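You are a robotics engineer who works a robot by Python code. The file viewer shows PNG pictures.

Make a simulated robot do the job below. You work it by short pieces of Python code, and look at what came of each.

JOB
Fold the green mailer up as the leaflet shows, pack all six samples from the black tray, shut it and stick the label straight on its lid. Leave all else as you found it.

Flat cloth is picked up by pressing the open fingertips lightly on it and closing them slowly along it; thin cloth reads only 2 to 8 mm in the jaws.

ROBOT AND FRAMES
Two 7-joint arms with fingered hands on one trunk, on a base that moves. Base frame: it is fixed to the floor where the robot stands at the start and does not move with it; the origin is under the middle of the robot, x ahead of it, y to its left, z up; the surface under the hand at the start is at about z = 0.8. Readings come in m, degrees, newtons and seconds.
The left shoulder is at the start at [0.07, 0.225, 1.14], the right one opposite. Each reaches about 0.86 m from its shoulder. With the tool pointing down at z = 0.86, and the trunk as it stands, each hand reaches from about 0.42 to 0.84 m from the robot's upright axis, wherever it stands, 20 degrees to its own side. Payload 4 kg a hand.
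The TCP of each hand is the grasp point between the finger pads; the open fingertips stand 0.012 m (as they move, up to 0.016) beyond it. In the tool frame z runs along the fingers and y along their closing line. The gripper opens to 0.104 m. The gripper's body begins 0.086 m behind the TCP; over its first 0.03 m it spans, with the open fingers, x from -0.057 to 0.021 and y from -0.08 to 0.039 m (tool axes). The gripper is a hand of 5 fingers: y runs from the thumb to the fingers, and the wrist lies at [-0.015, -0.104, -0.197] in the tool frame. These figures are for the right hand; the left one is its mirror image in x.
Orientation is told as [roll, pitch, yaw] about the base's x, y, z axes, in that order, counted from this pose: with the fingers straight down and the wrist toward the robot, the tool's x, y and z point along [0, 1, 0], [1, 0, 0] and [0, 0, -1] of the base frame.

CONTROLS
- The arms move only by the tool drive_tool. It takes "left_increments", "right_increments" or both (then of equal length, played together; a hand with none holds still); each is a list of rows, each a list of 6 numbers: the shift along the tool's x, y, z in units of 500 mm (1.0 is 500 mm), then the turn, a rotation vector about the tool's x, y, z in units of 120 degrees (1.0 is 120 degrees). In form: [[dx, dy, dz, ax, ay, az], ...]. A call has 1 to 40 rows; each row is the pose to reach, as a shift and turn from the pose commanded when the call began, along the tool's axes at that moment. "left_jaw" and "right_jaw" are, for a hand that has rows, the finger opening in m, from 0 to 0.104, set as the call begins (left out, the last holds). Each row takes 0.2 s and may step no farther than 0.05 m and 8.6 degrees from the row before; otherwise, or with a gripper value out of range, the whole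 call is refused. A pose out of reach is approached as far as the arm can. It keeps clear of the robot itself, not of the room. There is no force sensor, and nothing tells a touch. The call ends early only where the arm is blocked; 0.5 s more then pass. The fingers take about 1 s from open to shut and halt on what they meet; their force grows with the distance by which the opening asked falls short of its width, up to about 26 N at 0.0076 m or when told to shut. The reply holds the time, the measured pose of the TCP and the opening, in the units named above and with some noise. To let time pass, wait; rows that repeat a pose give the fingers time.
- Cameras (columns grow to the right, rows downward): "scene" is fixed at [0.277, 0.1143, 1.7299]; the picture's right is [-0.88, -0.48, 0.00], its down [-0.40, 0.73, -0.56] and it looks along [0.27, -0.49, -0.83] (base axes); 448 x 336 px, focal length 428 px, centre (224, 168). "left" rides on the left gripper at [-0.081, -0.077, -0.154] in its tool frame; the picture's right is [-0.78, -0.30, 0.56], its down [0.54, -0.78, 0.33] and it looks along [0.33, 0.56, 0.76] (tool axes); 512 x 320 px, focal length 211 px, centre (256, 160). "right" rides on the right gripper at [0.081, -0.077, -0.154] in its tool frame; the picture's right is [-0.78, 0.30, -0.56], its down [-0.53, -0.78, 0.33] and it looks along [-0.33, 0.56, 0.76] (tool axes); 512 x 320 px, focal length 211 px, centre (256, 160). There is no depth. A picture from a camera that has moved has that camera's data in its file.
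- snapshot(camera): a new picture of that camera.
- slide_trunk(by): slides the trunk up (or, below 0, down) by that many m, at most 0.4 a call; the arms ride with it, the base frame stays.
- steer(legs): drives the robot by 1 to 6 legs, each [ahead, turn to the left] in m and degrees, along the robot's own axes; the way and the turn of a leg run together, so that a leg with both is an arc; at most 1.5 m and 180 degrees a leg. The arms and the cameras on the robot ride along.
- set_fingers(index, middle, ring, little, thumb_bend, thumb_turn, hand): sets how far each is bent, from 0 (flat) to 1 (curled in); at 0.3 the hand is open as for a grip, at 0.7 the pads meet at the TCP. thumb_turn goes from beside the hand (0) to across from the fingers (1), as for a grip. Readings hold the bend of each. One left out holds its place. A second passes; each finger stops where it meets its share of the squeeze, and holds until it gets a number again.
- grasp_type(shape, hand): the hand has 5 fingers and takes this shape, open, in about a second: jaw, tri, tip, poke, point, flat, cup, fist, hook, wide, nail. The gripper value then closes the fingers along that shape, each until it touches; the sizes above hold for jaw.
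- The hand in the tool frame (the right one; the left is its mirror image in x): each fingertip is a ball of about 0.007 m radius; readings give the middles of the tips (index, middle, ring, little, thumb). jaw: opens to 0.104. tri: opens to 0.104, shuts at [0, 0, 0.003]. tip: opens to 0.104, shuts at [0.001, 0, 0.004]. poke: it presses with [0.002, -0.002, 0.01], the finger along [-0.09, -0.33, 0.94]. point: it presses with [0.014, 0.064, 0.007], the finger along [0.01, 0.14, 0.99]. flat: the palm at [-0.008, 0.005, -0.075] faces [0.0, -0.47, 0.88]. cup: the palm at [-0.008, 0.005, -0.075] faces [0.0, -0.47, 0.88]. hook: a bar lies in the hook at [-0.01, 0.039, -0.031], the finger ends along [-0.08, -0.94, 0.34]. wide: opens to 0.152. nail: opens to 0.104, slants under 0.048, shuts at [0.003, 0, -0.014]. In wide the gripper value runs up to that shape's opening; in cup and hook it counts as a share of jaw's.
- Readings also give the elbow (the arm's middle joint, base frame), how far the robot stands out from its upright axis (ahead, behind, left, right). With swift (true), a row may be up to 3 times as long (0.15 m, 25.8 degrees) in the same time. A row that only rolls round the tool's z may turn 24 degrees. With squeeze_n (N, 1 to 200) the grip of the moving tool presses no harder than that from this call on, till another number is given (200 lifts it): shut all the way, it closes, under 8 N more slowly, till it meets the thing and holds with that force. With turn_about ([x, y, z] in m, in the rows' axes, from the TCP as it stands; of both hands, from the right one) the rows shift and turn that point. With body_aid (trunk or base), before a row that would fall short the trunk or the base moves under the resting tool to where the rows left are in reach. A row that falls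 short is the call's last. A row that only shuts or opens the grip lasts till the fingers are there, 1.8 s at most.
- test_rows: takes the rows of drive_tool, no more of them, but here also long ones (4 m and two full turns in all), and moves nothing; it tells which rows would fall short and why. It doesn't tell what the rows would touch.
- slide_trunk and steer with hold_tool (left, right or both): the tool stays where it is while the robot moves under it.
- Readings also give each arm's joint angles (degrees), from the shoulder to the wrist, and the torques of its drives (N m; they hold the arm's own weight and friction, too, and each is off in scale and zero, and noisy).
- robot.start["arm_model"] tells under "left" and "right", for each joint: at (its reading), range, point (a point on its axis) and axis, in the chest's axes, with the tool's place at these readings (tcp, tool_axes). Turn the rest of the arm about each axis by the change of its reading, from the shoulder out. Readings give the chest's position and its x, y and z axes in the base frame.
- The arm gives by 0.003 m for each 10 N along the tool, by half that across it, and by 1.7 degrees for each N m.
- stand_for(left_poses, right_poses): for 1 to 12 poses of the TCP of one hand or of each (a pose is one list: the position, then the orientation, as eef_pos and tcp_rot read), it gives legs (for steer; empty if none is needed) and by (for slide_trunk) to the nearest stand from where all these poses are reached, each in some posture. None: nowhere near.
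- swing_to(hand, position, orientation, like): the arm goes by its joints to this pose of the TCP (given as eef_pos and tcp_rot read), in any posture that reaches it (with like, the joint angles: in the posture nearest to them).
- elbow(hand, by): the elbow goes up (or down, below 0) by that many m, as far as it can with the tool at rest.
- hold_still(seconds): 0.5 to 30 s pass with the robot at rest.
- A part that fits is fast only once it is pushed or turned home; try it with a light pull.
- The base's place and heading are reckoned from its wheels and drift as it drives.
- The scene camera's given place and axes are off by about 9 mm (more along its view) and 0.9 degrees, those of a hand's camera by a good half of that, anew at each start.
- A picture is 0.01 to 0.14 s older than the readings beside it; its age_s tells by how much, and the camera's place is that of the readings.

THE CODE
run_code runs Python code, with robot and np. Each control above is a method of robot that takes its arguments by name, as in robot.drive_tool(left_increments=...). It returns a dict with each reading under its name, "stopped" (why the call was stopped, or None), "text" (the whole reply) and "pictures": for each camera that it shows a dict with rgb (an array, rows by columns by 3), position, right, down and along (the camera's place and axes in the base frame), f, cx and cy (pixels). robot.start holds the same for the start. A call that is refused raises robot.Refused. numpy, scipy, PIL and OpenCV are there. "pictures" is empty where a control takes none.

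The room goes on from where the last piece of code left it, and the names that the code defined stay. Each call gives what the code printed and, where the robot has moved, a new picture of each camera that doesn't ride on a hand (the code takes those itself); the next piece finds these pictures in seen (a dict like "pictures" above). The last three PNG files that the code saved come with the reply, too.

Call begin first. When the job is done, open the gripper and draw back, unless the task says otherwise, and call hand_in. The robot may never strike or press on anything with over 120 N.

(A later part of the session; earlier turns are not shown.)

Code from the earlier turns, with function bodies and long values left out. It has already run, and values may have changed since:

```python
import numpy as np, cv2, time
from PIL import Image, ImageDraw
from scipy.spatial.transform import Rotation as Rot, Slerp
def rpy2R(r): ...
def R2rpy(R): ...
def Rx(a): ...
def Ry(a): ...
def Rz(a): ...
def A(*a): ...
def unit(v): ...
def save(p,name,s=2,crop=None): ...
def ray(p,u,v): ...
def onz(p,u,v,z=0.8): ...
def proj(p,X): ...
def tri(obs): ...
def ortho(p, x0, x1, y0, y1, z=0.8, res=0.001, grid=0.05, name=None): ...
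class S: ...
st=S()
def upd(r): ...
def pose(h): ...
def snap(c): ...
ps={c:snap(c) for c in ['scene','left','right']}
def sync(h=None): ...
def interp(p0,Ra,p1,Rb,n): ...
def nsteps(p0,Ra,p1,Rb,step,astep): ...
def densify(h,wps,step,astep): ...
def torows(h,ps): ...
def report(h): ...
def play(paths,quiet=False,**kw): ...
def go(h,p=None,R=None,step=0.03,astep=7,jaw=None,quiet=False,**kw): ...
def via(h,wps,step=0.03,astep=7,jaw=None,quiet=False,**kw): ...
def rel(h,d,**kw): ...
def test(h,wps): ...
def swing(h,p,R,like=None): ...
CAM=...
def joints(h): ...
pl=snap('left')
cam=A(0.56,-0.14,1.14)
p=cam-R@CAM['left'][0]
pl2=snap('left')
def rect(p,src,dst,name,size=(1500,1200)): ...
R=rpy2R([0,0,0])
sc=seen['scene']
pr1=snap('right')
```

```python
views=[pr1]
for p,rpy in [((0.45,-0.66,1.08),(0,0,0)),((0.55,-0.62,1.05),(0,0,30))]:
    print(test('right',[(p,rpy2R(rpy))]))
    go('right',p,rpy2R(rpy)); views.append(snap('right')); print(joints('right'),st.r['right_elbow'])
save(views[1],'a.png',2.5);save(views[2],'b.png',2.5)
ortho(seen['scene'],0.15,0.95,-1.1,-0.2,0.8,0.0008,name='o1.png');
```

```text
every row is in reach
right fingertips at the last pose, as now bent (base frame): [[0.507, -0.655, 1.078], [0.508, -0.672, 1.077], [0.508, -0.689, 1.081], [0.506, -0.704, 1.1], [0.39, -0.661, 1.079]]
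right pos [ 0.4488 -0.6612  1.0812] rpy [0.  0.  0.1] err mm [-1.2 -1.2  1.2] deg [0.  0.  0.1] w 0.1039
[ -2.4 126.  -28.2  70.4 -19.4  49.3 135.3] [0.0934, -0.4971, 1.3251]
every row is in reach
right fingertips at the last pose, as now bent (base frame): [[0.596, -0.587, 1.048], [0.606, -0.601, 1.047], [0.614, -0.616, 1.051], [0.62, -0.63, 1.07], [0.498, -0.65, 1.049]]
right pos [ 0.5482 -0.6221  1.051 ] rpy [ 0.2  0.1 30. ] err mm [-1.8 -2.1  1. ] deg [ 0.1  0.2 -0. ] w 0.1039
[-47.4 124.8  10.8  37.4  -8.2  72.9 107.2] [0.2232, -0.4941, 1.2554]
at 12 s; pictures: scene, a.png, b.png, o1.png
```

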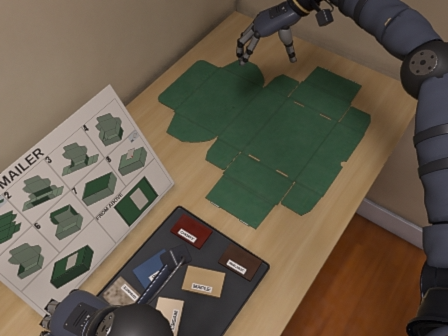

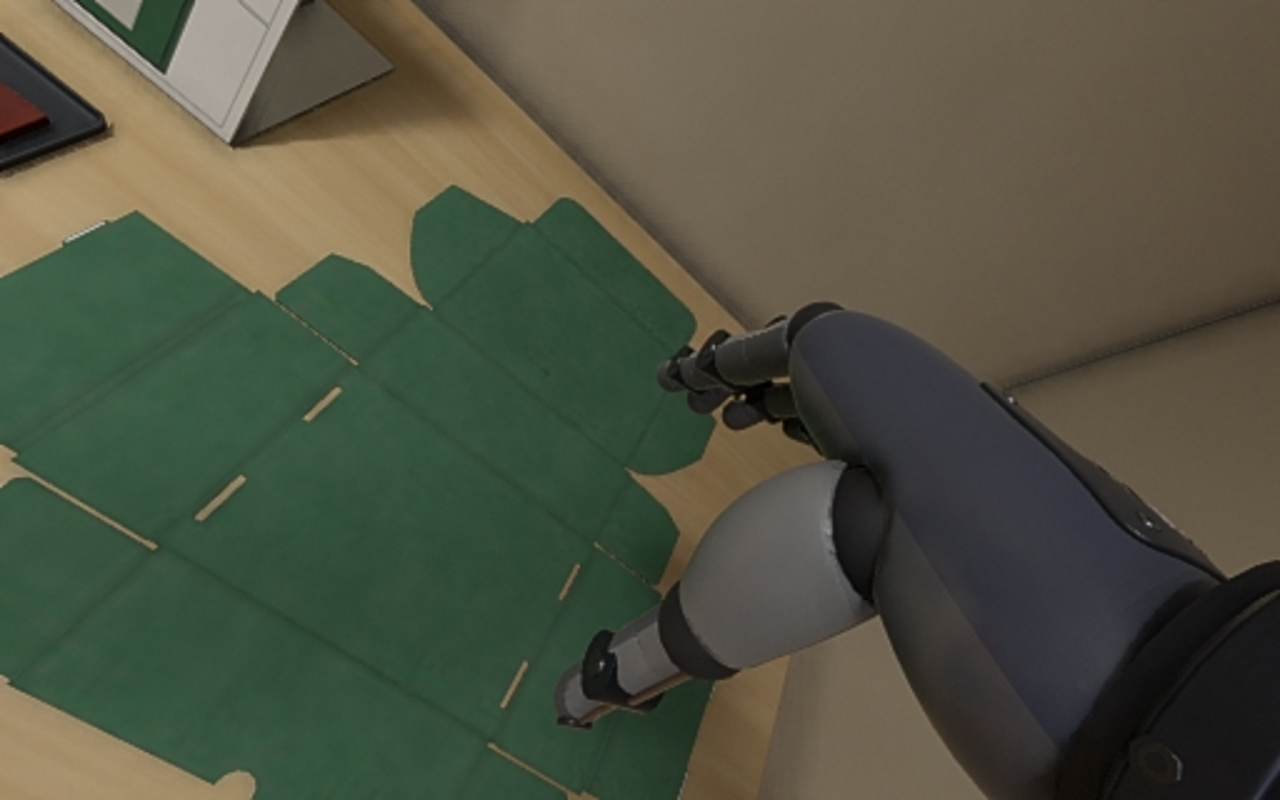

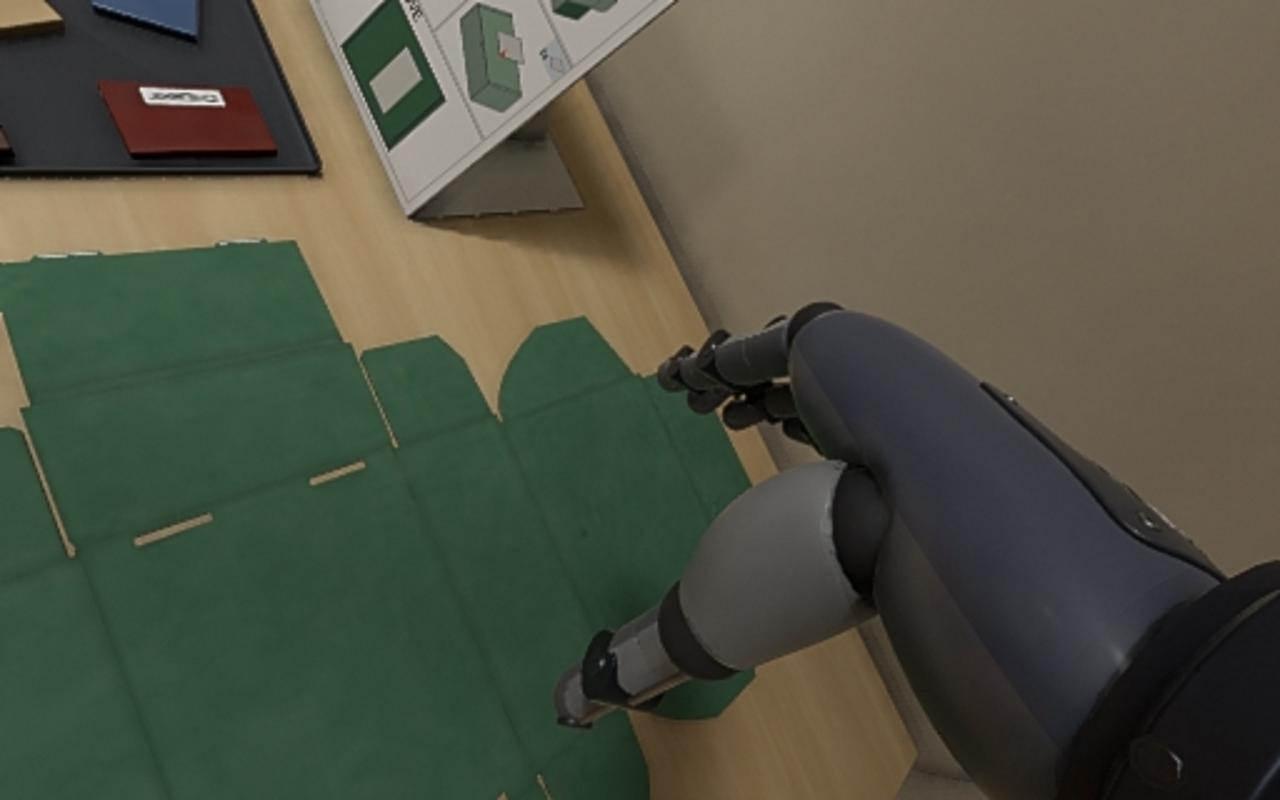

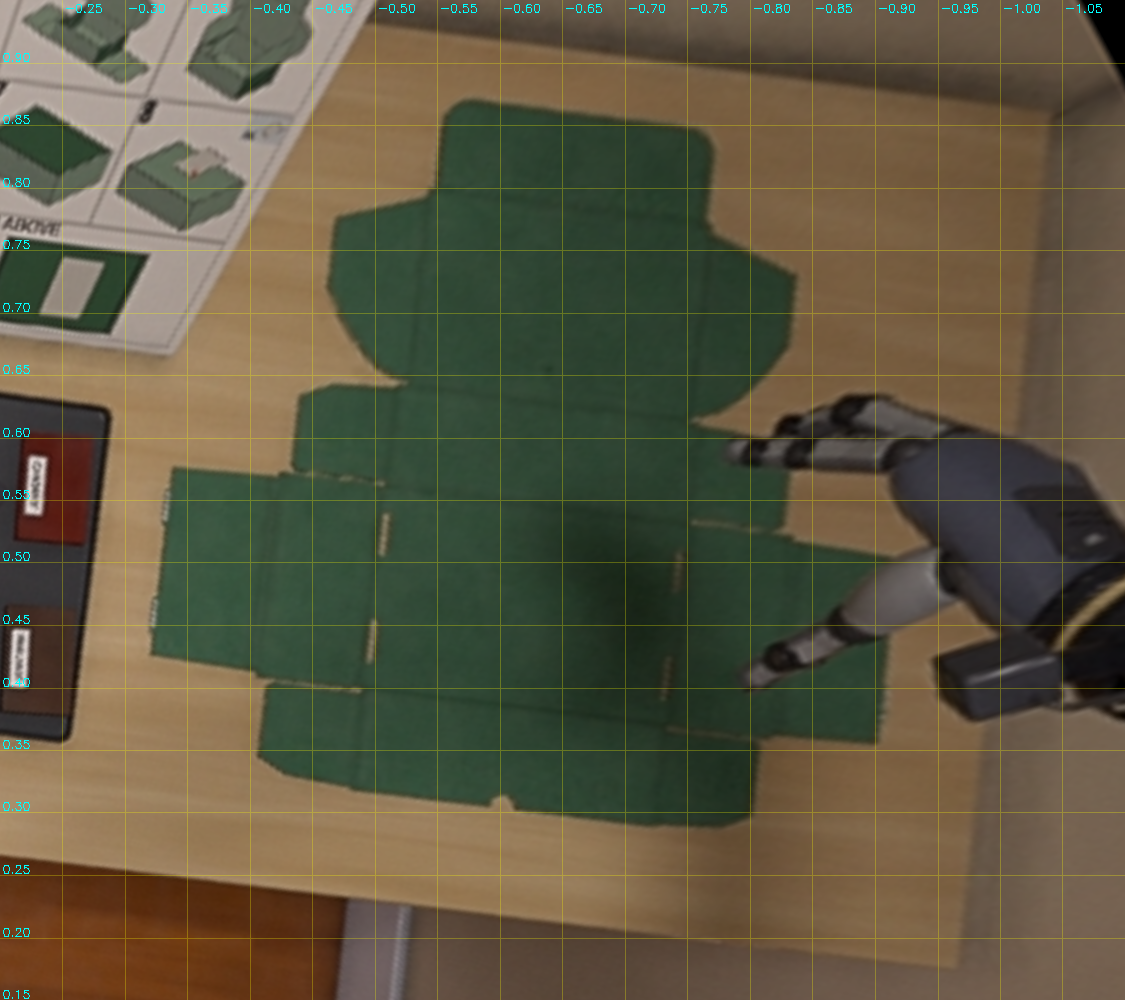

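```python
from scipy.optimize import least_squares
V=[ps['right']]+views
F={1:[(472,271),(368,339),(136,210),(296,240)],2:[(301,432),(219,470),None,None],
3:[(655,416),(524,448),(357,364),(396,447)],4:[(547,620),(411,608),(156,547),(72,556)],
5:[(638,462),(505,486),(322,404),(338,473)],6:[(583,565),(447,568),(220,498),(174,529)],
7:[(691,227),(576,285),(453,185),(584,317)],8:[(825,742),None,(514,684),None],
10:[None,(644,758),(489,745),None],11:[None,None,(595,543),(540,776)],
12:[(528,196),(423,272),(232,146),(409,218)],13:[(619,305),(499,358),(333,254),(437,336)]}
def corr(p,c):
    M=np.stack([p['right'],p['down'],p['along']],1)
    M2=M@Rot.from_rotvec(c[3:6],degrees=True).as_matrix()
    q=dict(p);q['position']=p['position']+M@c[:3];q['right'],q['down'],q['along']=M2.T
    return q
keys=list(F)
for k in keys: print(k,tri([(V[i],f[0]/2.5,f[1]/2.5) for i,f in enumerate(F[k]) if f]))
def res(x):
    c=x[:6];z=x[6];P=x[7:].reshape(-1,2);r=[]
    Q=[corr(v,c) for v in V]
    for k,xy in zip(keys,P):
        for i,f in enumerate(F[k]):
            if f: r+=list((proj(Q[i],np.r_[xy,z])-np.array(f)/2.5)/0.7)
    return np.r_[r,c[:3]/0.004,c[3:]/0.4]
x0=np.r_[np.zeros(6),0.8,np.concatenate([tri([(V[i],f[0]/2.5,f[1]/2.5) for i,f in enumerate(F[k]) if f])[0][:2] for k in keys])]
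s=least_squares(res,x0);print(s.x[:7],np.sqrt(np.mean(s.fun**2)));print(dict(zip(keys,s.x[7:].reshape(-1,2))))
print(np.sqrt(np.diag(np.linalg.inv(s.jac.T@s.jac)))[:9])
```

```text
1 (array([ 0.5763, -0.3594,  0.8016]), [0.0011, 0.002, 0.0012, 0.0022])
2 (array([ 0.4264, -0.3382,  0.7938]), [0.0003, 0.0003])
3 (array([ 0.5612, -0.5305,  0.8012]), [0.0003, 0.0003, 0.0006, 0.0007])
4 (array([ 0.3939, -0.5075,  0.8014]), [0.0012, 0.0002, 0.0008, 0.0006])
5 (array([ 0.5188, -0.5297,  0.8016]), [0.0012, 0.0011, 0.0012, 0.0016])
6 (array([ 0.4328, -0.5174,  0.801 ]), [0.001, 0.001, 0.001, 0.0015])
7 (array([ 0.7743, -0.4972,  0.8038]), [0.0007, 0.0015, 0.001, 0.0016])
8 (array([ 0.3989, -0.7543,  0.8051]), [0.0008, 0.0008])
10 (array([ 0.3587, -0.7505,  0.8133]), [0.0006, 0.0006])
11 (array([ 0.5277, -0.78  ,  0.8004]), [0.001, 0.001])
12 (array([ 0.6671, -0.3602,  0.8028]), [0.0002, 0.0008, 0.0006, 0.0015])
13 (array([ 0.6321, -0.4649,  0.8034]), [0.0006, 0.0013, 0.0008, 0.0012])
[ 0.0007 -0.0031  0.0018  0.2013 -0.2648 -0.2842  0.8035] 0.37881726302183694
{1: array([ 0.577 , -0.3568]), 2: array([ 0.4267, -0.3377]), 3: array([ 0.5628, -0.5273]), 4: array([ 0.3965, -0.5057]), 5: array([ 0.5211, -0.5267]), 6: array([ 0.4354, -0.5151]), 7: array([ 0.7767, -0.4926]), 8: array([ 0.4041, -0.7534]), 10: array([ 0.3634, -0.7539]), 11: array([ 0.5304, -0.7758]), 12: array([ 0.668 , -0.3567]), 13: array([ 0.6342, -0.4613])}
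[0.0026 0.002  0.0032 0.1938 0.1685 0.1256 0.0041 0.0011 0.0011]
at 12 s; pictures: none, as the robot has not moved
```

```python
lib3=r'''
def corr(p,c):
    M=np.stack([p['right'],p['down'],p['along']],1)
    M2=M@Rot.from_rotvec(c[3:6],degrees=True).as_matrix()
    q=dict(p);q['position']=p['position']+M@c[:3];q['right'],q['down'],q['along']=M2.T
    return q
def inframe(p,o,yaw):
    # camera expressed in a frame with origin o and given yaw
    M=Rz(yaw).T;q=dict(p);q['position']=M@(p['position']-o)
    for k in ['right','down','along']: q[k]=M@p[k]
    return q
'''
open('lib3.py','w').write(lib3); exec(lib3)
CAL={'right':s.x[:6].copy()}
O=A(0.4633,-0.6407,0.8035)
for i in (1,2,3):
    ortho(inframe(corr(V[i],CAL['right']),O,-7.5),-0.2,0.42,-0.32,0.32,0,0.0005,grid=0.04,name='o%d.png'%i)
```

```text
at 12 s; pictures: o1.png, o2.png, o3.png
```

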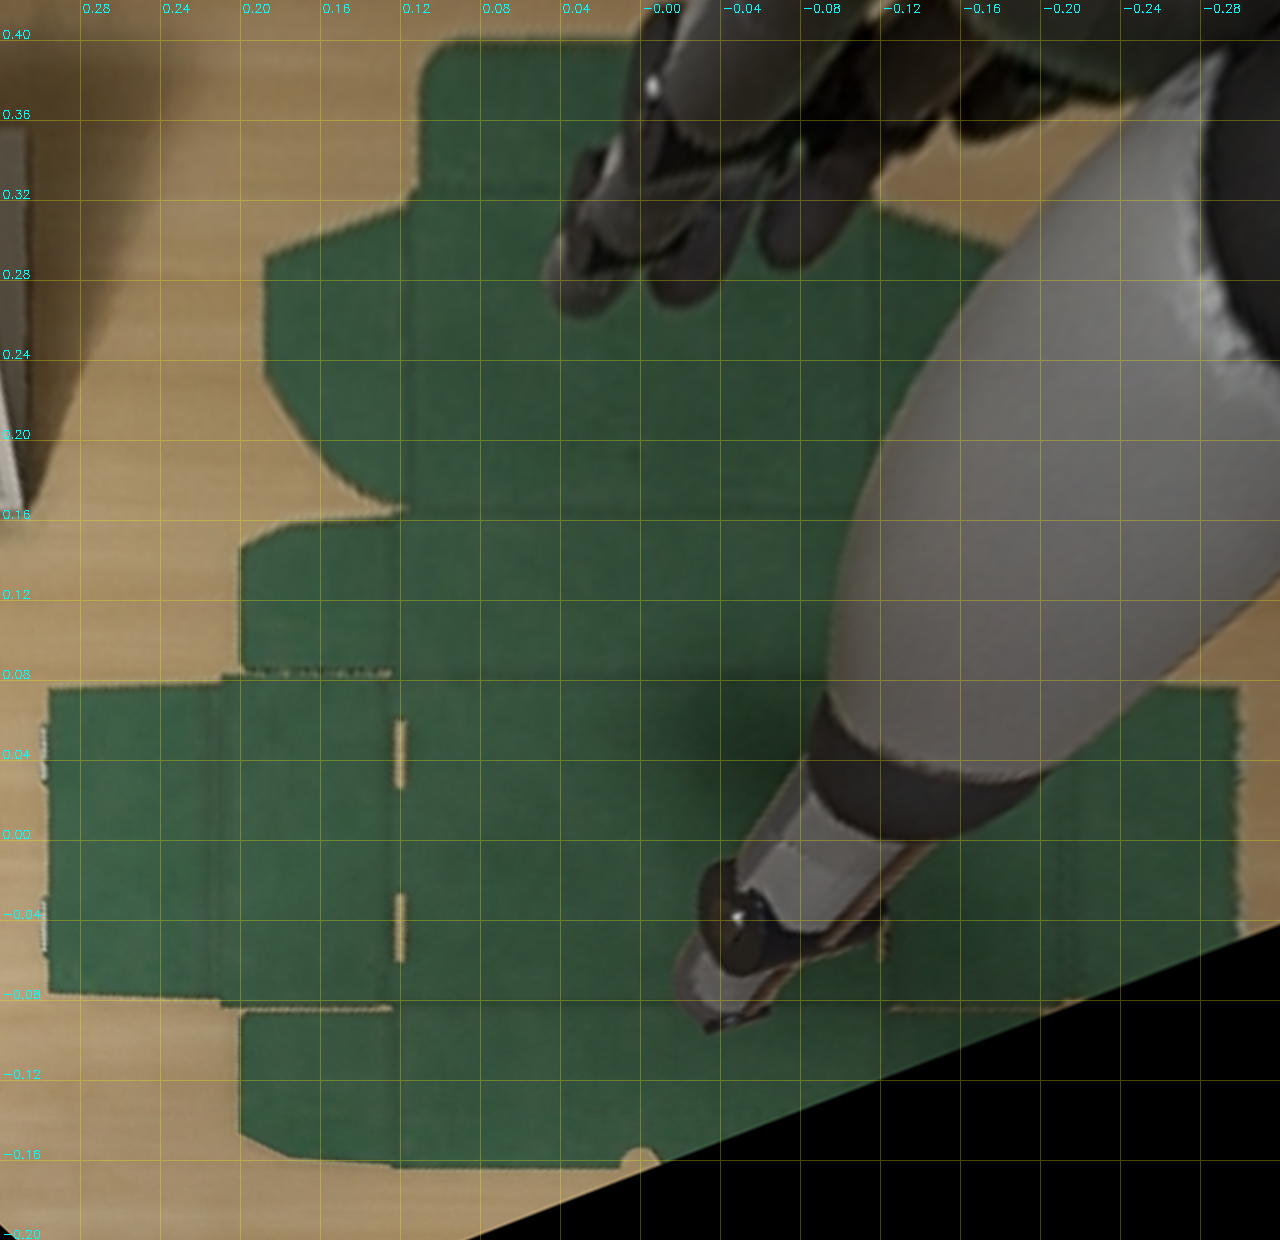

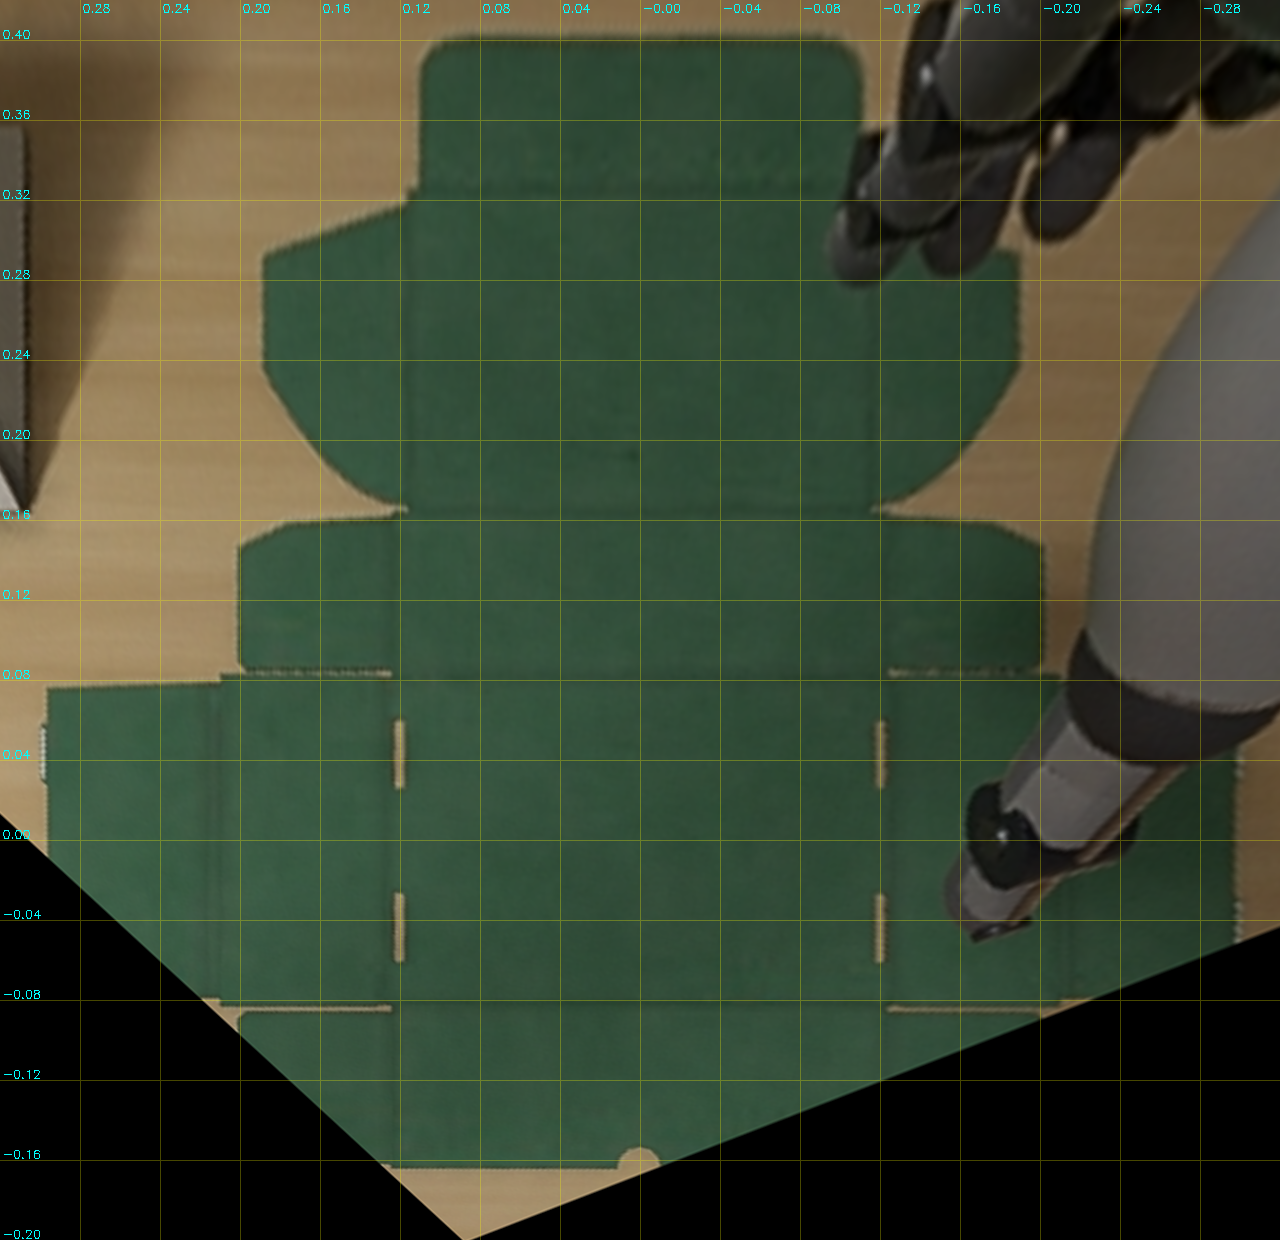

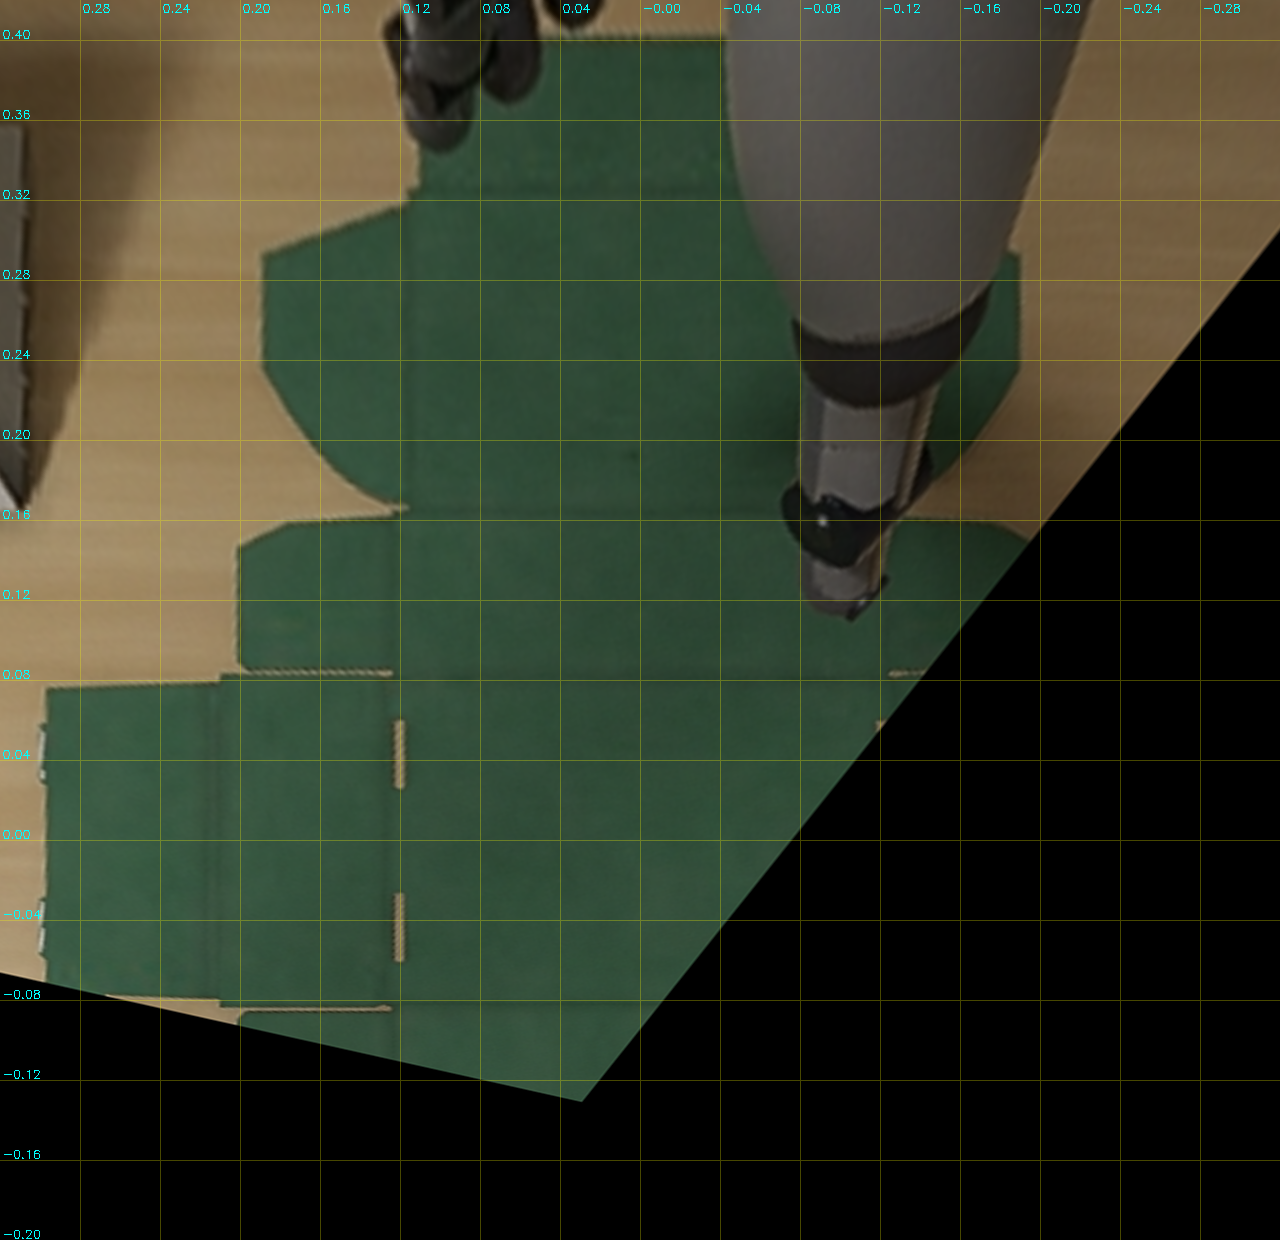

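```python
lib4=r'''
from scipy.optimize import least_squares
AM=robot.start['arm_model']
def _rot(a,t):
    K=np.array([[0,-a[2],a[1]],[a[2],0,-a[0]],[-a[1],a[0],0]]);return np.eye(3)+np.sin(t)*K+(1-np.cos(t))*K@K
_AM={h:dict(at=np.array(m['at']),rng=np.array(m['range']),P=np.array(m['point']),X=np.array([unit(a) for a in m['axis']]),tcp=np.array(m['tcp']),T=np.array(m['tool_axes']).T) for h,m in AM.items()}
def fk(h,q):
    m=_AM[h];R=np.eye(3);t=np.zeros(3);pts=[];axs=[]
    for i in range(7):
        pts.append(R@m['P'][i]+t);axs.append(R@m['X'][i])
        Q=_rot(m['X'][i],np.radians(q[i]-m['at'][i]))
        t=R@(m['P'][i]-Q@m['P'][i])+t;R=R@Q
    return R@m['tcp']+t,R@m['T'],np.array(pts),np.array(axs)
def chest(): return np.array(st.r['chest position']),np.array(st.r['chest axes']).T
def ik(h,p,R,q0,ch=None,it=60,margin=3):
    c,C=ch or chest();p=C.T@(np.array(p)-c);R=C.T@R;m=_AM[h];q=np.array(q0,float)
    for k in range(it):
        t,T,P,X=fk(h,q)
        e=np.r_[p-t,0.3*Rot.from_matrix(R@T.T).as_rotvec()]
        if np.linalg.norm(e)<3e-4: break
        J=np.r_[np.cross(X,t-P).T,0.3*X.T]
        free=np.ones(7,bool)
        for _ in range(2):
            Jf=J*free;dq=np.degrees(Jf.T@np.linalg.solve(Jf@Jf.T+1e-4*np.eye(6),e))
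            bad=((q<=m['rng'][:,0]+margin+1e-6)&(dq<0))|((q>=m['rng'][:,1]-margin-1e-6)&(dq>0))
            if not bad.any(): break
            free&=~bad
        dq*=min(1,25/np.abs(dq).max());q=np.clip(q+dq,m['rng'][:,0]+margin,m['rng'][:,1]-margin)
    t,T,P,X=fk(h,q)
    return q,np.linalg.norm(e),P@C.T+c
def iks(h,p,R,ch=None,n=40,seed=0):
    rg=np.random.default_rng(seed);m=_AM[h];out=[]
    for k in range(n):
        q,e,P=ik(h,p,R,rg.uniform(m['rng'][:,0]*0.8,m['rng'][:,1]*0.8),ch)
        if e<1e-3: out.append((q,P,float(np.min(np.minimum(q-m['rng'][:,0],m['rng'][:,1]-q)))))
    return out
'''
open('lib4.py','w').write(lib4); exec(lib4)
for h in ['left','right']:
    t,T,P,X=fk(h,joints(h));c,C=chest();print(C@t+c,pose(h)[0],R2rpy(C@T),C@P[3]+c,st.r[h+'_elbow'])
    print(fk(h,np.zeros(7)))
print(st.r['text'])
t0=time.time()
for q,P,mg in sorted(iks('right',A(0.5,-0.15,0.9),rpy2R([0,0,20]),(A(0,0,1.3),np.eye(3))),key=lambda a:a[1][3][2]): print(np.round(q),P[3],round(mg))
print(time.time()-t0)
```

```text
[0.4998 0.0506 1.0999] [0.4987 0.0514 1.0996] [ 0.1424 -0.2012 -0.024 ] [0.3327 0.369  1.2785] [0.3315, 0.3687, 1.2811]
(array([ 0.0344,  0.2101, -0.8602]), array([[-0.0001,  0.7988, -0.6016],
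       [ 1.    , -0.0001, -0.0002],
       [-0.0002, -0.6016, -0.7988]]), array([[ 0.0698,  0.1552,  0.0001],
       [ 0.0697,  0.2252,  0.0001],
       [ 0.0697,  0.2251, -0.0989],
       [ 0.0897,  0.2251, -0.3299],
       [ 0.0696,  0.2251, -0.4292],
       [ 0.0697,  0.2251, -0.6399],
       [ 0.0696,  0.2251, -0.6949]]), array([[ 0.    , -1.    ,  0.0002],
       [ 1.    , -0.0001,  0.0001],
       [-0.0001,  0.0002,  1.    ],
       [-0.    , -1.    ,  0.0002],
       [-0.0001,  0.0002,  1.    ],
       [ 0.    , -1.    ,  0.0001],
       [-0.0002,  0.0002,  1.    ]]))
[ 0.5483 -0.6226  1.051 ] [ 0.5482 -0.6221  1.051 ] [ 0.171   0.1517 30.1288] [ 0.2236 -0.4944  1.2551] [0.2232, -0.4941, 1.2554]
(array([ 0.0346, -0.21  , -0.8603]), array([[-0.0002,  0.7987, -0.6017],
       [ 1.    ,  0.0001, -0.0002],
       [-0.0001, -0.6017, -0.7987]]), array([[ 0.0698, -0.1548,  0.0001],
       [ 0.0698, -0.2248,  0.0001],
       [ 0.0698, -0.2248, -0.0989],
       [ 0.0899, -0.2248, -0.3299],
       [ 0.0698, -0.2249, -0.4292],
       [ 0.0699, -0.2249, -0.6399],
       [ 0.0699, -0.225 , -0.6949]]), array([[ 0.    , -1.    ,  0.0002],
       [-1.    , -0.    , -0.0002],
       [ 0.0002, -0.0003, -1.    ],
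       [ 0.0001, -1.    ,  0.0002],
       [ 0.0001, -0.0001, -1.    ],
       [ 0.0002, -1.    ,  0.0001],
       [ 0.0002, -0.0002, -1.    ]]))
time_s: 11.7
left_eef_pos: [0.4987, 0.0514, 1.0996]
left_tcp_rot: [0.1, -0.2, -0.1]
left_gripper_width: 0.1041
left_shape: jaw
left_bend: [0.3, 0.3, 0.3, 0.3, 0.3, 0.97]
left_fingertips: [[-0.006, 0.0573, 0.0046], [0.0114, 0.0587, 0.0041], [0.0283, 0.0599, 0.0004], [0.0425, 0.0572, -0.0189], [-0.0015, -0.059, 0.002]]
left_joint angles: [117.9, 29.4, -92.5, 111.3, -100.1, 86.5, -97.7]
left_joint torques: [18.83, -0.28, 9.03, -3.73, -1.13, -0.18, -0.07]
left_elbow: [0.3315, 0.3687, 1.2811]
right_eef_pos: [0.5482, -0.6221, 1.051]
right_tcp_rot: [0.2, 0.1, 30.0]
right_gripper_width: 0.1039
right_shape: jaw
right_bend: [0.3, 0.3, 0.3, 0.3, 0.3, 0.97]
right_fingertips: [[0.0056, 0.0579, 0.0032], [-0.0107, 0.0589, 0.0044], [-0.028, 0.0596, -0.0002], [-0.0433, 0.0569, -0.0194], [0.0002, -0.0584, 0.0013]]
right_joint angles: [-47.4, 124.8, 10.8, 37.4, -8.2, 72.9, 107.2]
right_joint torques: [13.19, 10.0, 3.66, -4.52, 0.69, -0.39, -0.09]
right_elbow: [0.2232, -0.4941, 1.2554]
right joints allow a turn about the tool's z of: [60.0, -10.0]
trunk travel left (down, up): [-0.635, 0.305]
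robot x, y, heading: [-0.0005, -0.0001, 0.1]
stands out: [0.629, 0.27, 0.43, 0.749]
chest position: [-0.0002, -0.0007, 1.1398]
chest axes: [[1.0, -0.0001, 0.0007], [0.0001, 1.0, 0.0003], [-0.0007, -0.0003, 1.0]]
[  6.  -2.  -3. 111.   9. -82. -16.] [ 0.122  -0.2104  0.9739] 21
[  6.  -4.  -1. 111.   7. -82. -18.] [ 0.1216 -0.1988  0.9746] 19
[  6.  -9.   2. 111.   5. -82. -23.] [ 0.1215 -0.1766  0.9771] 14
[  6. -17.   8. 111.   1. -83. -32.] [ 0.1245 -0.1312  0.9877] 6
[  7. -18.   9. 111.   0. -83. -33.] [ 0.1251 -0.126   0.9895] 5
[  7. -19.  10. 111.  -0. -83. -34.] [ 0.1257 -0.1216  0.991 ] 4
[  7. -20.  11. 111.  -1. -83. -35.] [ 0.1265 -0.1162  0.993 ] 3
[ 23.  38. -43. 111.  26. -67.  30.] [ 0.1888 -0.4176  1.0593] 33
[  27.   41.  -49.  111. -153.   65. -146.] [ 0.1991 -0.4294  1.0748] 11
[  33.   44.  -57.  111. -152.   62. -140.] [ 0.2137 -0.4429  1.0975] 12
[ 37.  46. -63. 111.  29. -60.  44.] [ 0.2239 -0.4503  1.1138] 33
[ 40.  47. -66. 111.  29. -59.  46.] [ 0.2291 -0.4532  1.1219] 33
[ 50.  49. -78. 111.  30. -56.  53.] [ 0.2488 -0.4611  1.1537] 33
[  73.   48. -108.  111.   29.  -48.   71.] [ 0.2925 -0.4579  1.2267] 33
[  87.   43. -125.  111.   26.  -43.   85.] [ 0.3198 -0.4397  1.2743] 22
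[  92.   40. -133.  111.   23.  -40.   93.] [ 0.3315 -0.4268  1.2957] 14
[  97.   36. -140.  111.   20.  -38.  101.] [ 0.3437 -0.4092  1.3178] 7
[  97.   36. -141.  111.   20.  -38.  102.] [ 0.3449 -0.4071  1.3203] 6
2.047133684158325
at 12 s; pictures: none, as the robot has not moved
```

```python
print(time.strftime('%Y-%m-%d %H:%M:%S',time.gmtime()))
go('right',A(0.45,-0.45,1.1),rpy2R([0,0,10]))
r=upd(robot.slide_trunk(by=0.17)); sync(); print(chest())
swing('right',A(0.45,-0.28,1.2),rpy2R([0,-20,15]),like=[30,30,-30,111,20,-67,20])
print(joints('right'),st.r['right_elbow'])
swing('left',A(0.45,0.22,1.2),rpy2R([0,-20,-15]),like=[30,30,-30,111,20,-67,20])
print(joints('left'),st.r['left_elbow'])
print(st.r['text'][-400:])
```

```text
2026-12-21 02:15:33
right pos [ 0.4477 -0.4511  1.1003] rpy [-0.1 -0.1 10.1] err mm [-2.3 -1.1  0.3] deg [-0.1 -0.1  0.1] w 0.1039
(array([ 0.0009, -0.0001,  1.3078]), array([[ 1.    ,  0.    ,  0.0004],
       [ 0.    ,  1.    , -0.0002],
       [-0.0004,  0.0002,  1.    ]]))
right pos [ 0.4503 -0.2804  1.1998] rpy [  0.  -20.   15.1] err mm [ 0.3 -0.4 -0.2] deg [ 0.  -0.   0.1] w 0.1039
[ -4.4  80.7  17.8 140.9  60.4 -58.7  39.9] [0.0871, -0.553, 1.2648]
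Traceback (most recent call last):
  File "code12", line 7, in <module>
    swing('left',A(0.45,0.22,1.2),rpy2R([0,-20,-15]),like=[30,30,-30,111,20,-67,20])
    ~~~~~^^^^^^^^^^^^^^^^^^^^^^^^^^^^^^^^^^^^^^^^^^^^^^^^^^^^^^^^^^^^^^^^^^^^^^^^^^^
Refused: it found no way there; nothing moved
at 19 s; pictures: scene
```

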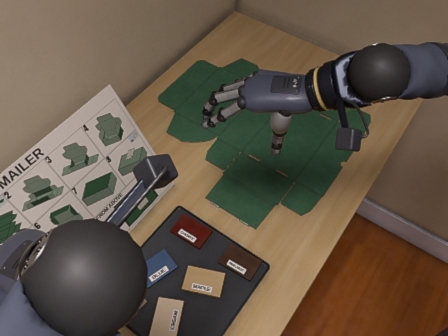

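```python
lib5=r'''
def fkw(h,q):
    c,C=chest();t,T,P,X=fk(h,q);return C@t+c,C@T,P@C.T+c
def swingq(h,q):
    p,R,P=fkw(h,q);r=swing(h,p,R,like=q);print('  q',joints(h));return r
'''
open('lib5.py','w').write(lib5); exec(lib5)
q0=joints('left');q1=A(45,40,-40,105,20,-60,20)
for t in np.linspace(0,1,7):
    q=q0+(q1-q0)*t;p,R,P=fkw('left',q);print(np.round(q),p,np.round(R2rpy(R)),P[3],P[5],p+R@CAM['left'][0])
```

```text
[ 118.   29.  -93.  112. -100.   86.  -97.] [0.4999 0.0498 1.2694] [ 0. -0. -0.] [0.3338 0.3686 1.4515] [0.395  0.0644 1.4664] [ 0.4224 -0.0315  1.423 ]
[106.  31. -84. 111. -80.  62. -78.] [ 0.4331 -0.0699  1.2774] [-43.  28.  -5.] [0.3516 0.3778 1.3946] [0.4164 0.078  1.4443] [ 0.4483 -0.0245  1.4616]
[ 94.  33. -75. 109. -60.  37. -58.] [ 0.4237 -0.1207  1.3756] [-108.   54.  -37.] [0.3571 0.3872 1.3363] [0.4385 0.0986 1.4173] [0.5115 0.0278 1.456 ]
[ 81.  35. -66. 108. -40.  13. -39.] [ 0.5078 -0.0796  1.459 ] [168.  41. -92.] [0.3503 0.3968 1.2792] [0.4593 0.1255 1.384 ] [0.5608 0.0864 1.3826]
[ 69.  36. -58. 107. -20. -11. -19.] [0.631  0.025  1.4353] [123.   2. -99.] [0.3319 0.4066 1.2259] [0.4761 0.1581 1.344 ] [0.5599 0.1197 1.2863]
[ 57.  38. -49. 106.  -0. -36.   0.] [0.7022 0.1382 1.2986] [ 77. -29. -73.] [0.3031 0.4164 1.1786] [0.4861 0.1957 1.2982] [0.5283 0.1309 1.2218]
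[ 45.  40. -40. 105.  20. -60.  20.] [0.6696 0.2171 1.1211] [ 21. -25. -24.] [0.2658 0.4263 1.1395] [0.4868 0.2372 1.2485] [0.5077 0.1466 1.1921]
at 19 s; pictures: none, as the robot has not moved
```

```python
go('right',A(0.45,-0.40,1.15),rpy2R([0,-20,10]))
for q in [A(94,38,-72,109,-60,37,-58),A(69,38,-58,110,-20,-11,-19),A(45,45,-35,120,20,-60,20)]:
    swingq('left',q)
print(joints('right'))
```

```text
right pos [ 0.4494 -0.4001  1.1504] rpy [  0.2 -20.    9.8] err mm [-0.6 -0.1  0.4] deg [ 0.2  0.  -0.1] w 0.1039
left pos [ 0.454  -0.0844  1.4103] rpy [-110.7   50.9  -33.9] err mm [ 1.4 -0.2 -0.2] deg [0.1 0.2 0.4] w 0.1041
  q [111.3  39.6 -92.9 108.7 -35.5  26.7 -75.3]
Traceback (most recent call last):
  File "code14", line 4, in <module>
    swingq('left',q)
    ~~~~~~^^^^^^^^^^
Refused: it found no way there; nothing moved
at 23 s; pictures: scene
```

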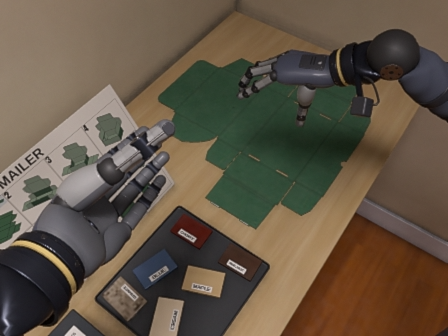

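```python
q0=joints('left');q1=A(60,45,-45,115,10,-45,10)
wps=[fkw('left',q0+(q1-q0)*t)[:2] for t in np.linspace(0.1,1,10)]
for p,R in wps: print(p)
print(test('left',wps))
```

```text
[ 0.4694 -0.0817  1.4412]
[ 0.4918 -0.07    1.4662]
[ 0.519  -0.05    1.4828]
[ 0.5487 -0.0234  1.4895]
[0.5786 0.0077 1.4855]
[0.6065 0.0414 1.471 ]
[0.6303 0.076  1.447 ]
[0.6484 0.1101 1.4151]
[0.6598 0.1424 1.3772]
[0.6637 0.1724 1.3354]
every row is in reach
left fingertips at the last pose, as now bent (base frame): [[0.685, 0.128, 1.366], [0.689, 0.139, 1.379], [0.688, 0.15, 1.393], [0.671, 0.159, 1.408], [0.646, 0.214, 1.298]]
at 23 s; pictures: scene
```

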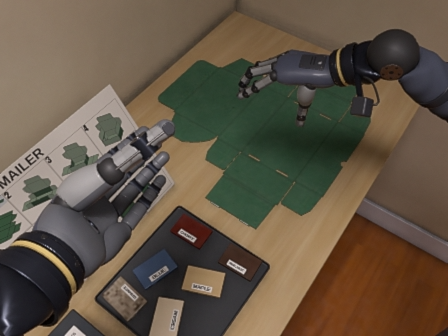

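```python
via('left',wps,step=0.04,astep=8); print(joints('left'))
wps=[(A(0.52,0.2,1.15),rpy2R([0,-20,-15]))]
print(test('left',wps))
```

```text
left pos [0.6643 0.1718 1.3351] rpy [ 65.3 -38.8 -64.3] err mm [ 0.6 -0.6 -0.3] deg [-0.2 -0.  -0.2] w 0.1041
[ 52.3  37.4 -32.5 114.7  14.7 -47.1  -4.3]
every row is in reach
left fingertips at the last pose, as now bent (base frame): [[0.572, 0.18, 1.167], [0.578, 0.196, 1.166], [0.582, 0.212, 1.171], [0.577, 0.229, 1.187], [0.467, 0.214, 1.128]]
at 29 s; pictures: scene
```

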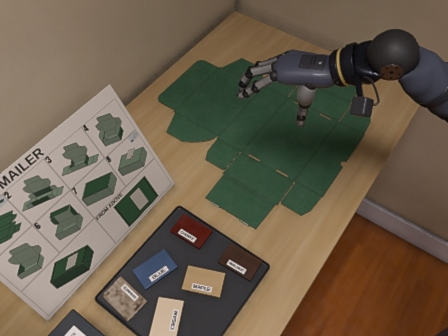

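```python
scene0=seen['scene']
def Rfrom(x=None,y=None,z=None):
    if x is None: z=unit(z);y=unit(np.array(y)-z*(z@np.array(y)));x=np.cross(y,z)
    elif y is None: z=unit(z);x=unit(np.array(x)-z*(z@np.array(x)));y=np.cross(z,x)
    else: y=unit(y);x=unit(np.array(x)-y*(y@np.array(x)));z=np.cross(x,y)
    return np.stack([x,y,z],1)
def hd(a,e=0): a,e=np.radians([a,e]);return A(np.cos(a)*np.cos(e),np.sin(a)*np.cos(e),np.sin(e))
RL=Rfrom(x=A(0,0,-1),z=hd(-67))
go('left',A(0.58,0.0,1.13),RL,step=0.04); print(joints('left'))
go('right',A(0.60,-0.15,1.12),rpy2R([0,0,0]),step=0.04); print(joints('right'))
def toolview(p,h,name=None,x=-0.006):
    t,T=pose(h);q=dict(p);M=np.array([[0,0,-1],[0,1,0],[1,0,0.]]) # rows: up=-z, left=+y, normal=x
    q['position']=M@T.T@(p['position']-t)
    for k in ['right','down','along']: q[k]=M@T.T@p[k]
    return ortho(q,-0.03,0.15,-0.1,0.12,x,0.0004,grid=0.02,name=name)
ims=[]
for sh,w in [('jaw',None),('nail',0.045),('nail',0.02),('nail',0.0),('poke',None),('point',None)]:
    r=upd(robot.grasp_type(shape=sh,hand='left'))
    if w is not None: go('left',jaw=w,quiet=True)
    print(sh,w,st.r['left_bend'],st.r['left_fingertips'],st.r['left_gripper_width'])
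    p=corr(snap('right'),CAL['right']);ims.append(toolview(p,'left'))
Image.fromarray(np.vstack([np.hstack(ims[:3]),np.hstack(ims[3:])])).save('a.png')
```

```text
left pos [ 0.5794 -0.0003  1.1294] rpy [-90.1   0.1  23.1] err mm [-0.6 -0.3 -0.6] deg [-0.1  0.1  0.1] w 0.1041
[ 10.9   8.4 -22.4 110.6  19.7 -27.2  84.4]
right pos [ 0.5986 -0.1518  1.1201] rpy [-0.1  0.   0.1] err mm [-1.4 -1.8  0.1] deg [-0.1 -0.   0.1] w 0.1039
[ 56.7  28.7 -42.6 103.2  34.5 -97.6  43.8]
jaw None [0.3, 0.3, 0.3, 0.3, 0.3, 0.97] [[-0.006, 0.0573, 0.0046], [0.0114, 0.0587, 0.0041], [0.0283, 0.0599, 0.0004], [0.0425, 0.0572, -0.0189], [-0.0015, -0.059, 0.002]] 0.1041
nail 0.045 [0.62, 0.93, 0.95, 0.96, 0.4, 1.0] [[-0.0007, 0.0288, -0.0137], [0.0092, -0.0038, -0.0463], [0.0252, -0.0074, -0.055], [0.0375, -0.0082, -0.0608], [0.0001, -0.0306, -0.0152]] 0.0444
nail 0.02 [0.72, 0.93, 0.95, 0.96, 0.5, 1.0] [[-0.003, 0.0178, -0.0142], [0.0092, -0.0038, -0.0463], [0.0252, -0.0074, -0.055], [0.0357, -0.0077, -0.0619], [-0.0021, -0.0176, -0.0149]] 0.0206
nail 0.0 [0.43, 0.93, 0.95, 0.96, 0.52, 1.0] [[-0.0001, 0.0415, 0.003], [0.0092, -0.0038, -0.0463], [0.0252, -0.0074, -0.055], [0.0381, -0.0084, -0.0621], [-0.0025, -0.0164, -0.0147]] 0.0498
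poke None [0.69, 0.91, 0.92, 0.93, 1.0, 0.94] [[-0.0031, 0.0055, 0.0038], [0.0093, -0.0028, -0.0454], [0.0251, -0.0068, -0.0502], [0.0395, -0.0087, -0.0567], [-0.0103, 0.0022, -0.0388]] 0.0
point None [0.25, 0.96, 0.98, 0.95, 1.0, 0.6] [[-0.0134, 0.0666, -0.0015], [0.0096, -0.008, -0.052], [0.0255, -0.0101, -0.0608], [0.0374, -0.0104, -0.06], [-0.0184, 0.0315, -0.0265]] 0.0
at 53 s; pictures: scene, a.png
```

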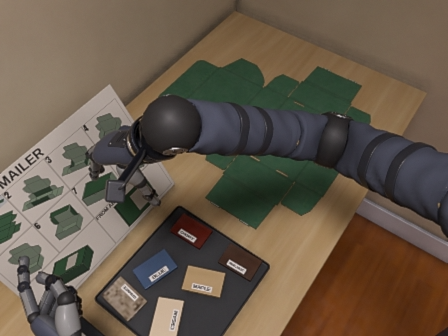

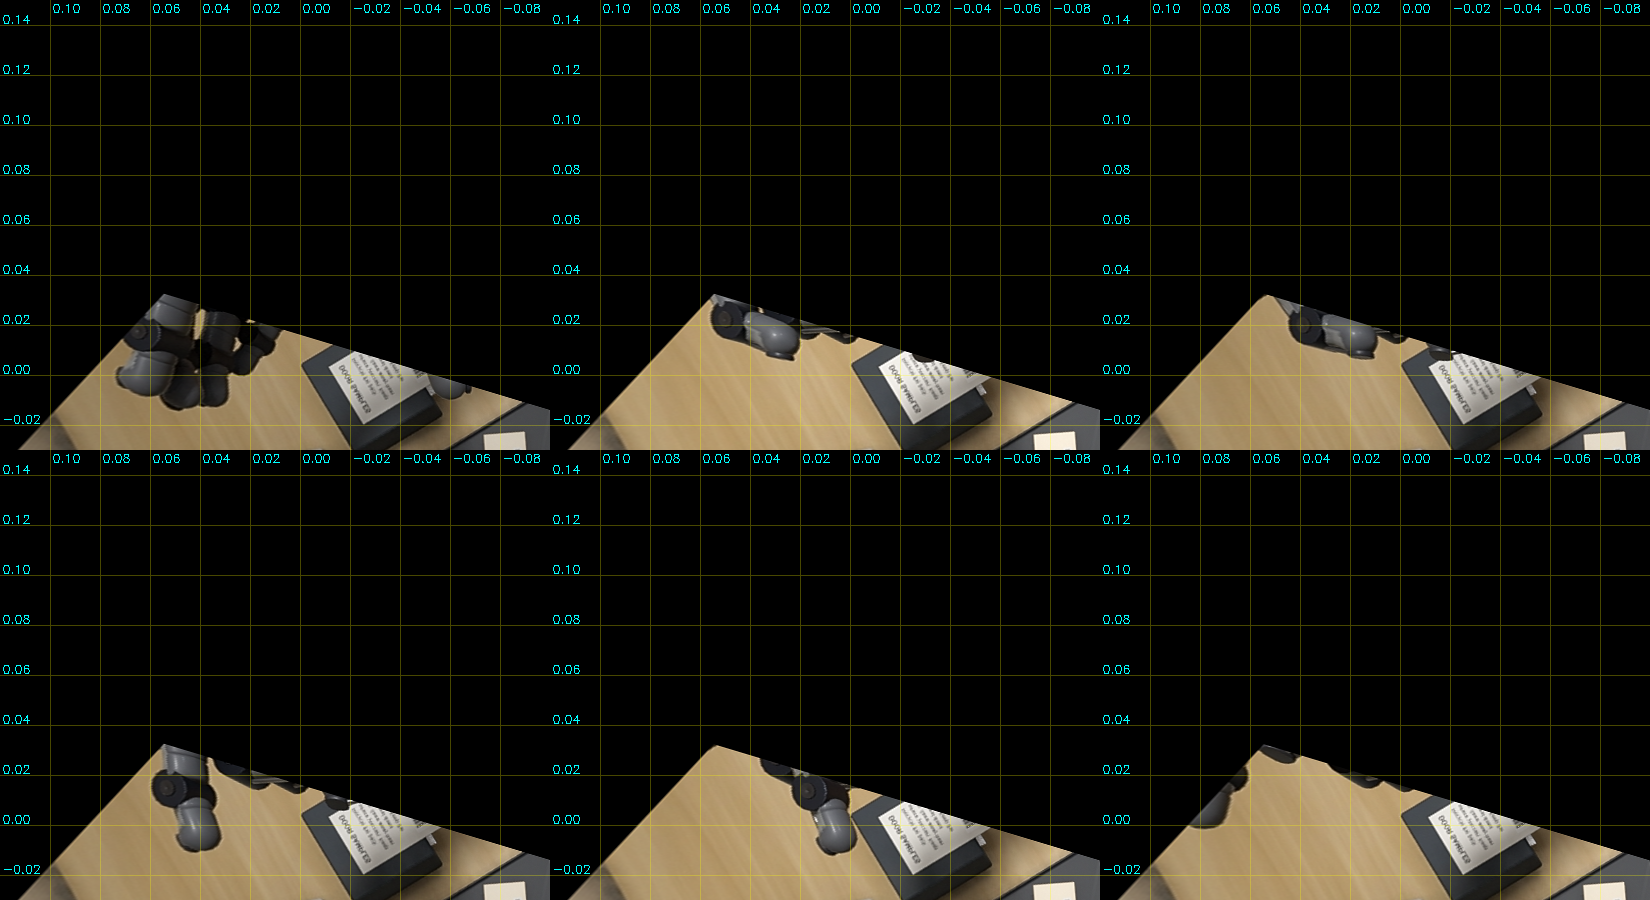

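```python
go('left',A(0.58,-0.02,1.04),RL,step=0.04)
go('right',A(0.60,-0.06,1.13),rpy2R([0,-5,25]),step=0.04); print(joints('right'))
ims=[]
for sh,w in [('jaw',None),('nail',0.04),('flat',None),('hook',None),('poke',None),('point',None)]:
    r=upd(robot.grasp_type(shape=sh,hand='left'))
    if w is not None: go('left',jaw=w,quiet=True)
    upd(robot.hold_still(seconds=0.5))
    print(sh,w,st.r['left_bend'],st.r['left_fingertips'],st.r['left_gripper_width'])
    p=corr(snap('right'),CAL['right']);ims.append(toolview(p,'left'))
Image.fromarray(np.vstack([np.hstack(ims[:3]),np.hstack(ims[3:])])).save('a.png')
```

```text
left pos [ 0.5812 -0.0213  1.0403] rpy [-90.    0.   23.1] err mm [ 1.2 -1.3  0.3] deg [ 0.  -0.   0.1] w 0.0
right pos [ 0.6001 -0.0595  1.1308] rpy [ 0.1 -5.1 24.9] err mm [0.1 0.5 0.8] deg [ 0.1 -0.  -0.1] w 0.1039
[ 58.6  23.5 -45.8 101.3  41.4 -85.4  28.2]
jaw None [0.3, 0.3, 0.3, 0.33, 0.33, 0.97] [[-0.0064, 0.0586, 0.0032], [0.0104, 0.059, 0.0038], [0.0271, 0.0589, 0.0007], [0.0419, 0.0536, -0.0183], [0.0008, -0.0603, 0.0015]] 0.0992
nail 0.04 [0.65, 0.93, 0.95, 0.96, 0.42, 1.0] [[-0.0013, 0.0266, -0.0141], [0.0087, -0.0032, -0.0471], [0.0253, -0.007, -0.0548], [0.0362, -0.008, -0.0613], [-0.0011, -0.0277, -0.0152]] 0.0408
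flat None [0.01, 0.0, 0.0, 0.0, 0.71, 0.0] [[-0.0117, 0.0943, -0.0225], [0.0091, 0.1058, -0.0187], [0.0332, 0.0979, -0.0237], [0.0551, 0.0755, -0.0364], [-0.0403, 0.0551, -0.0473]] 0.0001
hook None [0.59, 0.53, 0.58, 0.67, 0.78, 0.14] [[-0.0083, 0.0327, -0.016], [0.0102, 0.0367, -0.0103], [0.0269, 0.031, -0.0156], [0.0466, 0.0215, -0.0301], [-0.0492, 0.0484, -0.0424]] 0.0402
poke None [0.71, 0.93, 0.95, 0.96, 1.0, 0.99] [[-0.0013, -0.0001, 0.0026], [0.009, -0.004, -0.0471], [0.0247, -0.0068, -0.0546], [0.0379, -0.0088, -0.0627], [-0.0085, -0.0039, -0.0416]] 0.0
point None [0.29, 1.0, 1.0, 1.0, 0.99, 0.86] [[-0.014, 0.0631, 0.0004], [0.0108, -0.0065, -0.0576], [0.0251, -0.0099, -0.0625], [0.0366, -0.0103, -0.0664], [-0.0176, 0.0307, -0.0276]] 0.0959
at 68 s; pictures: scene, a.png
```

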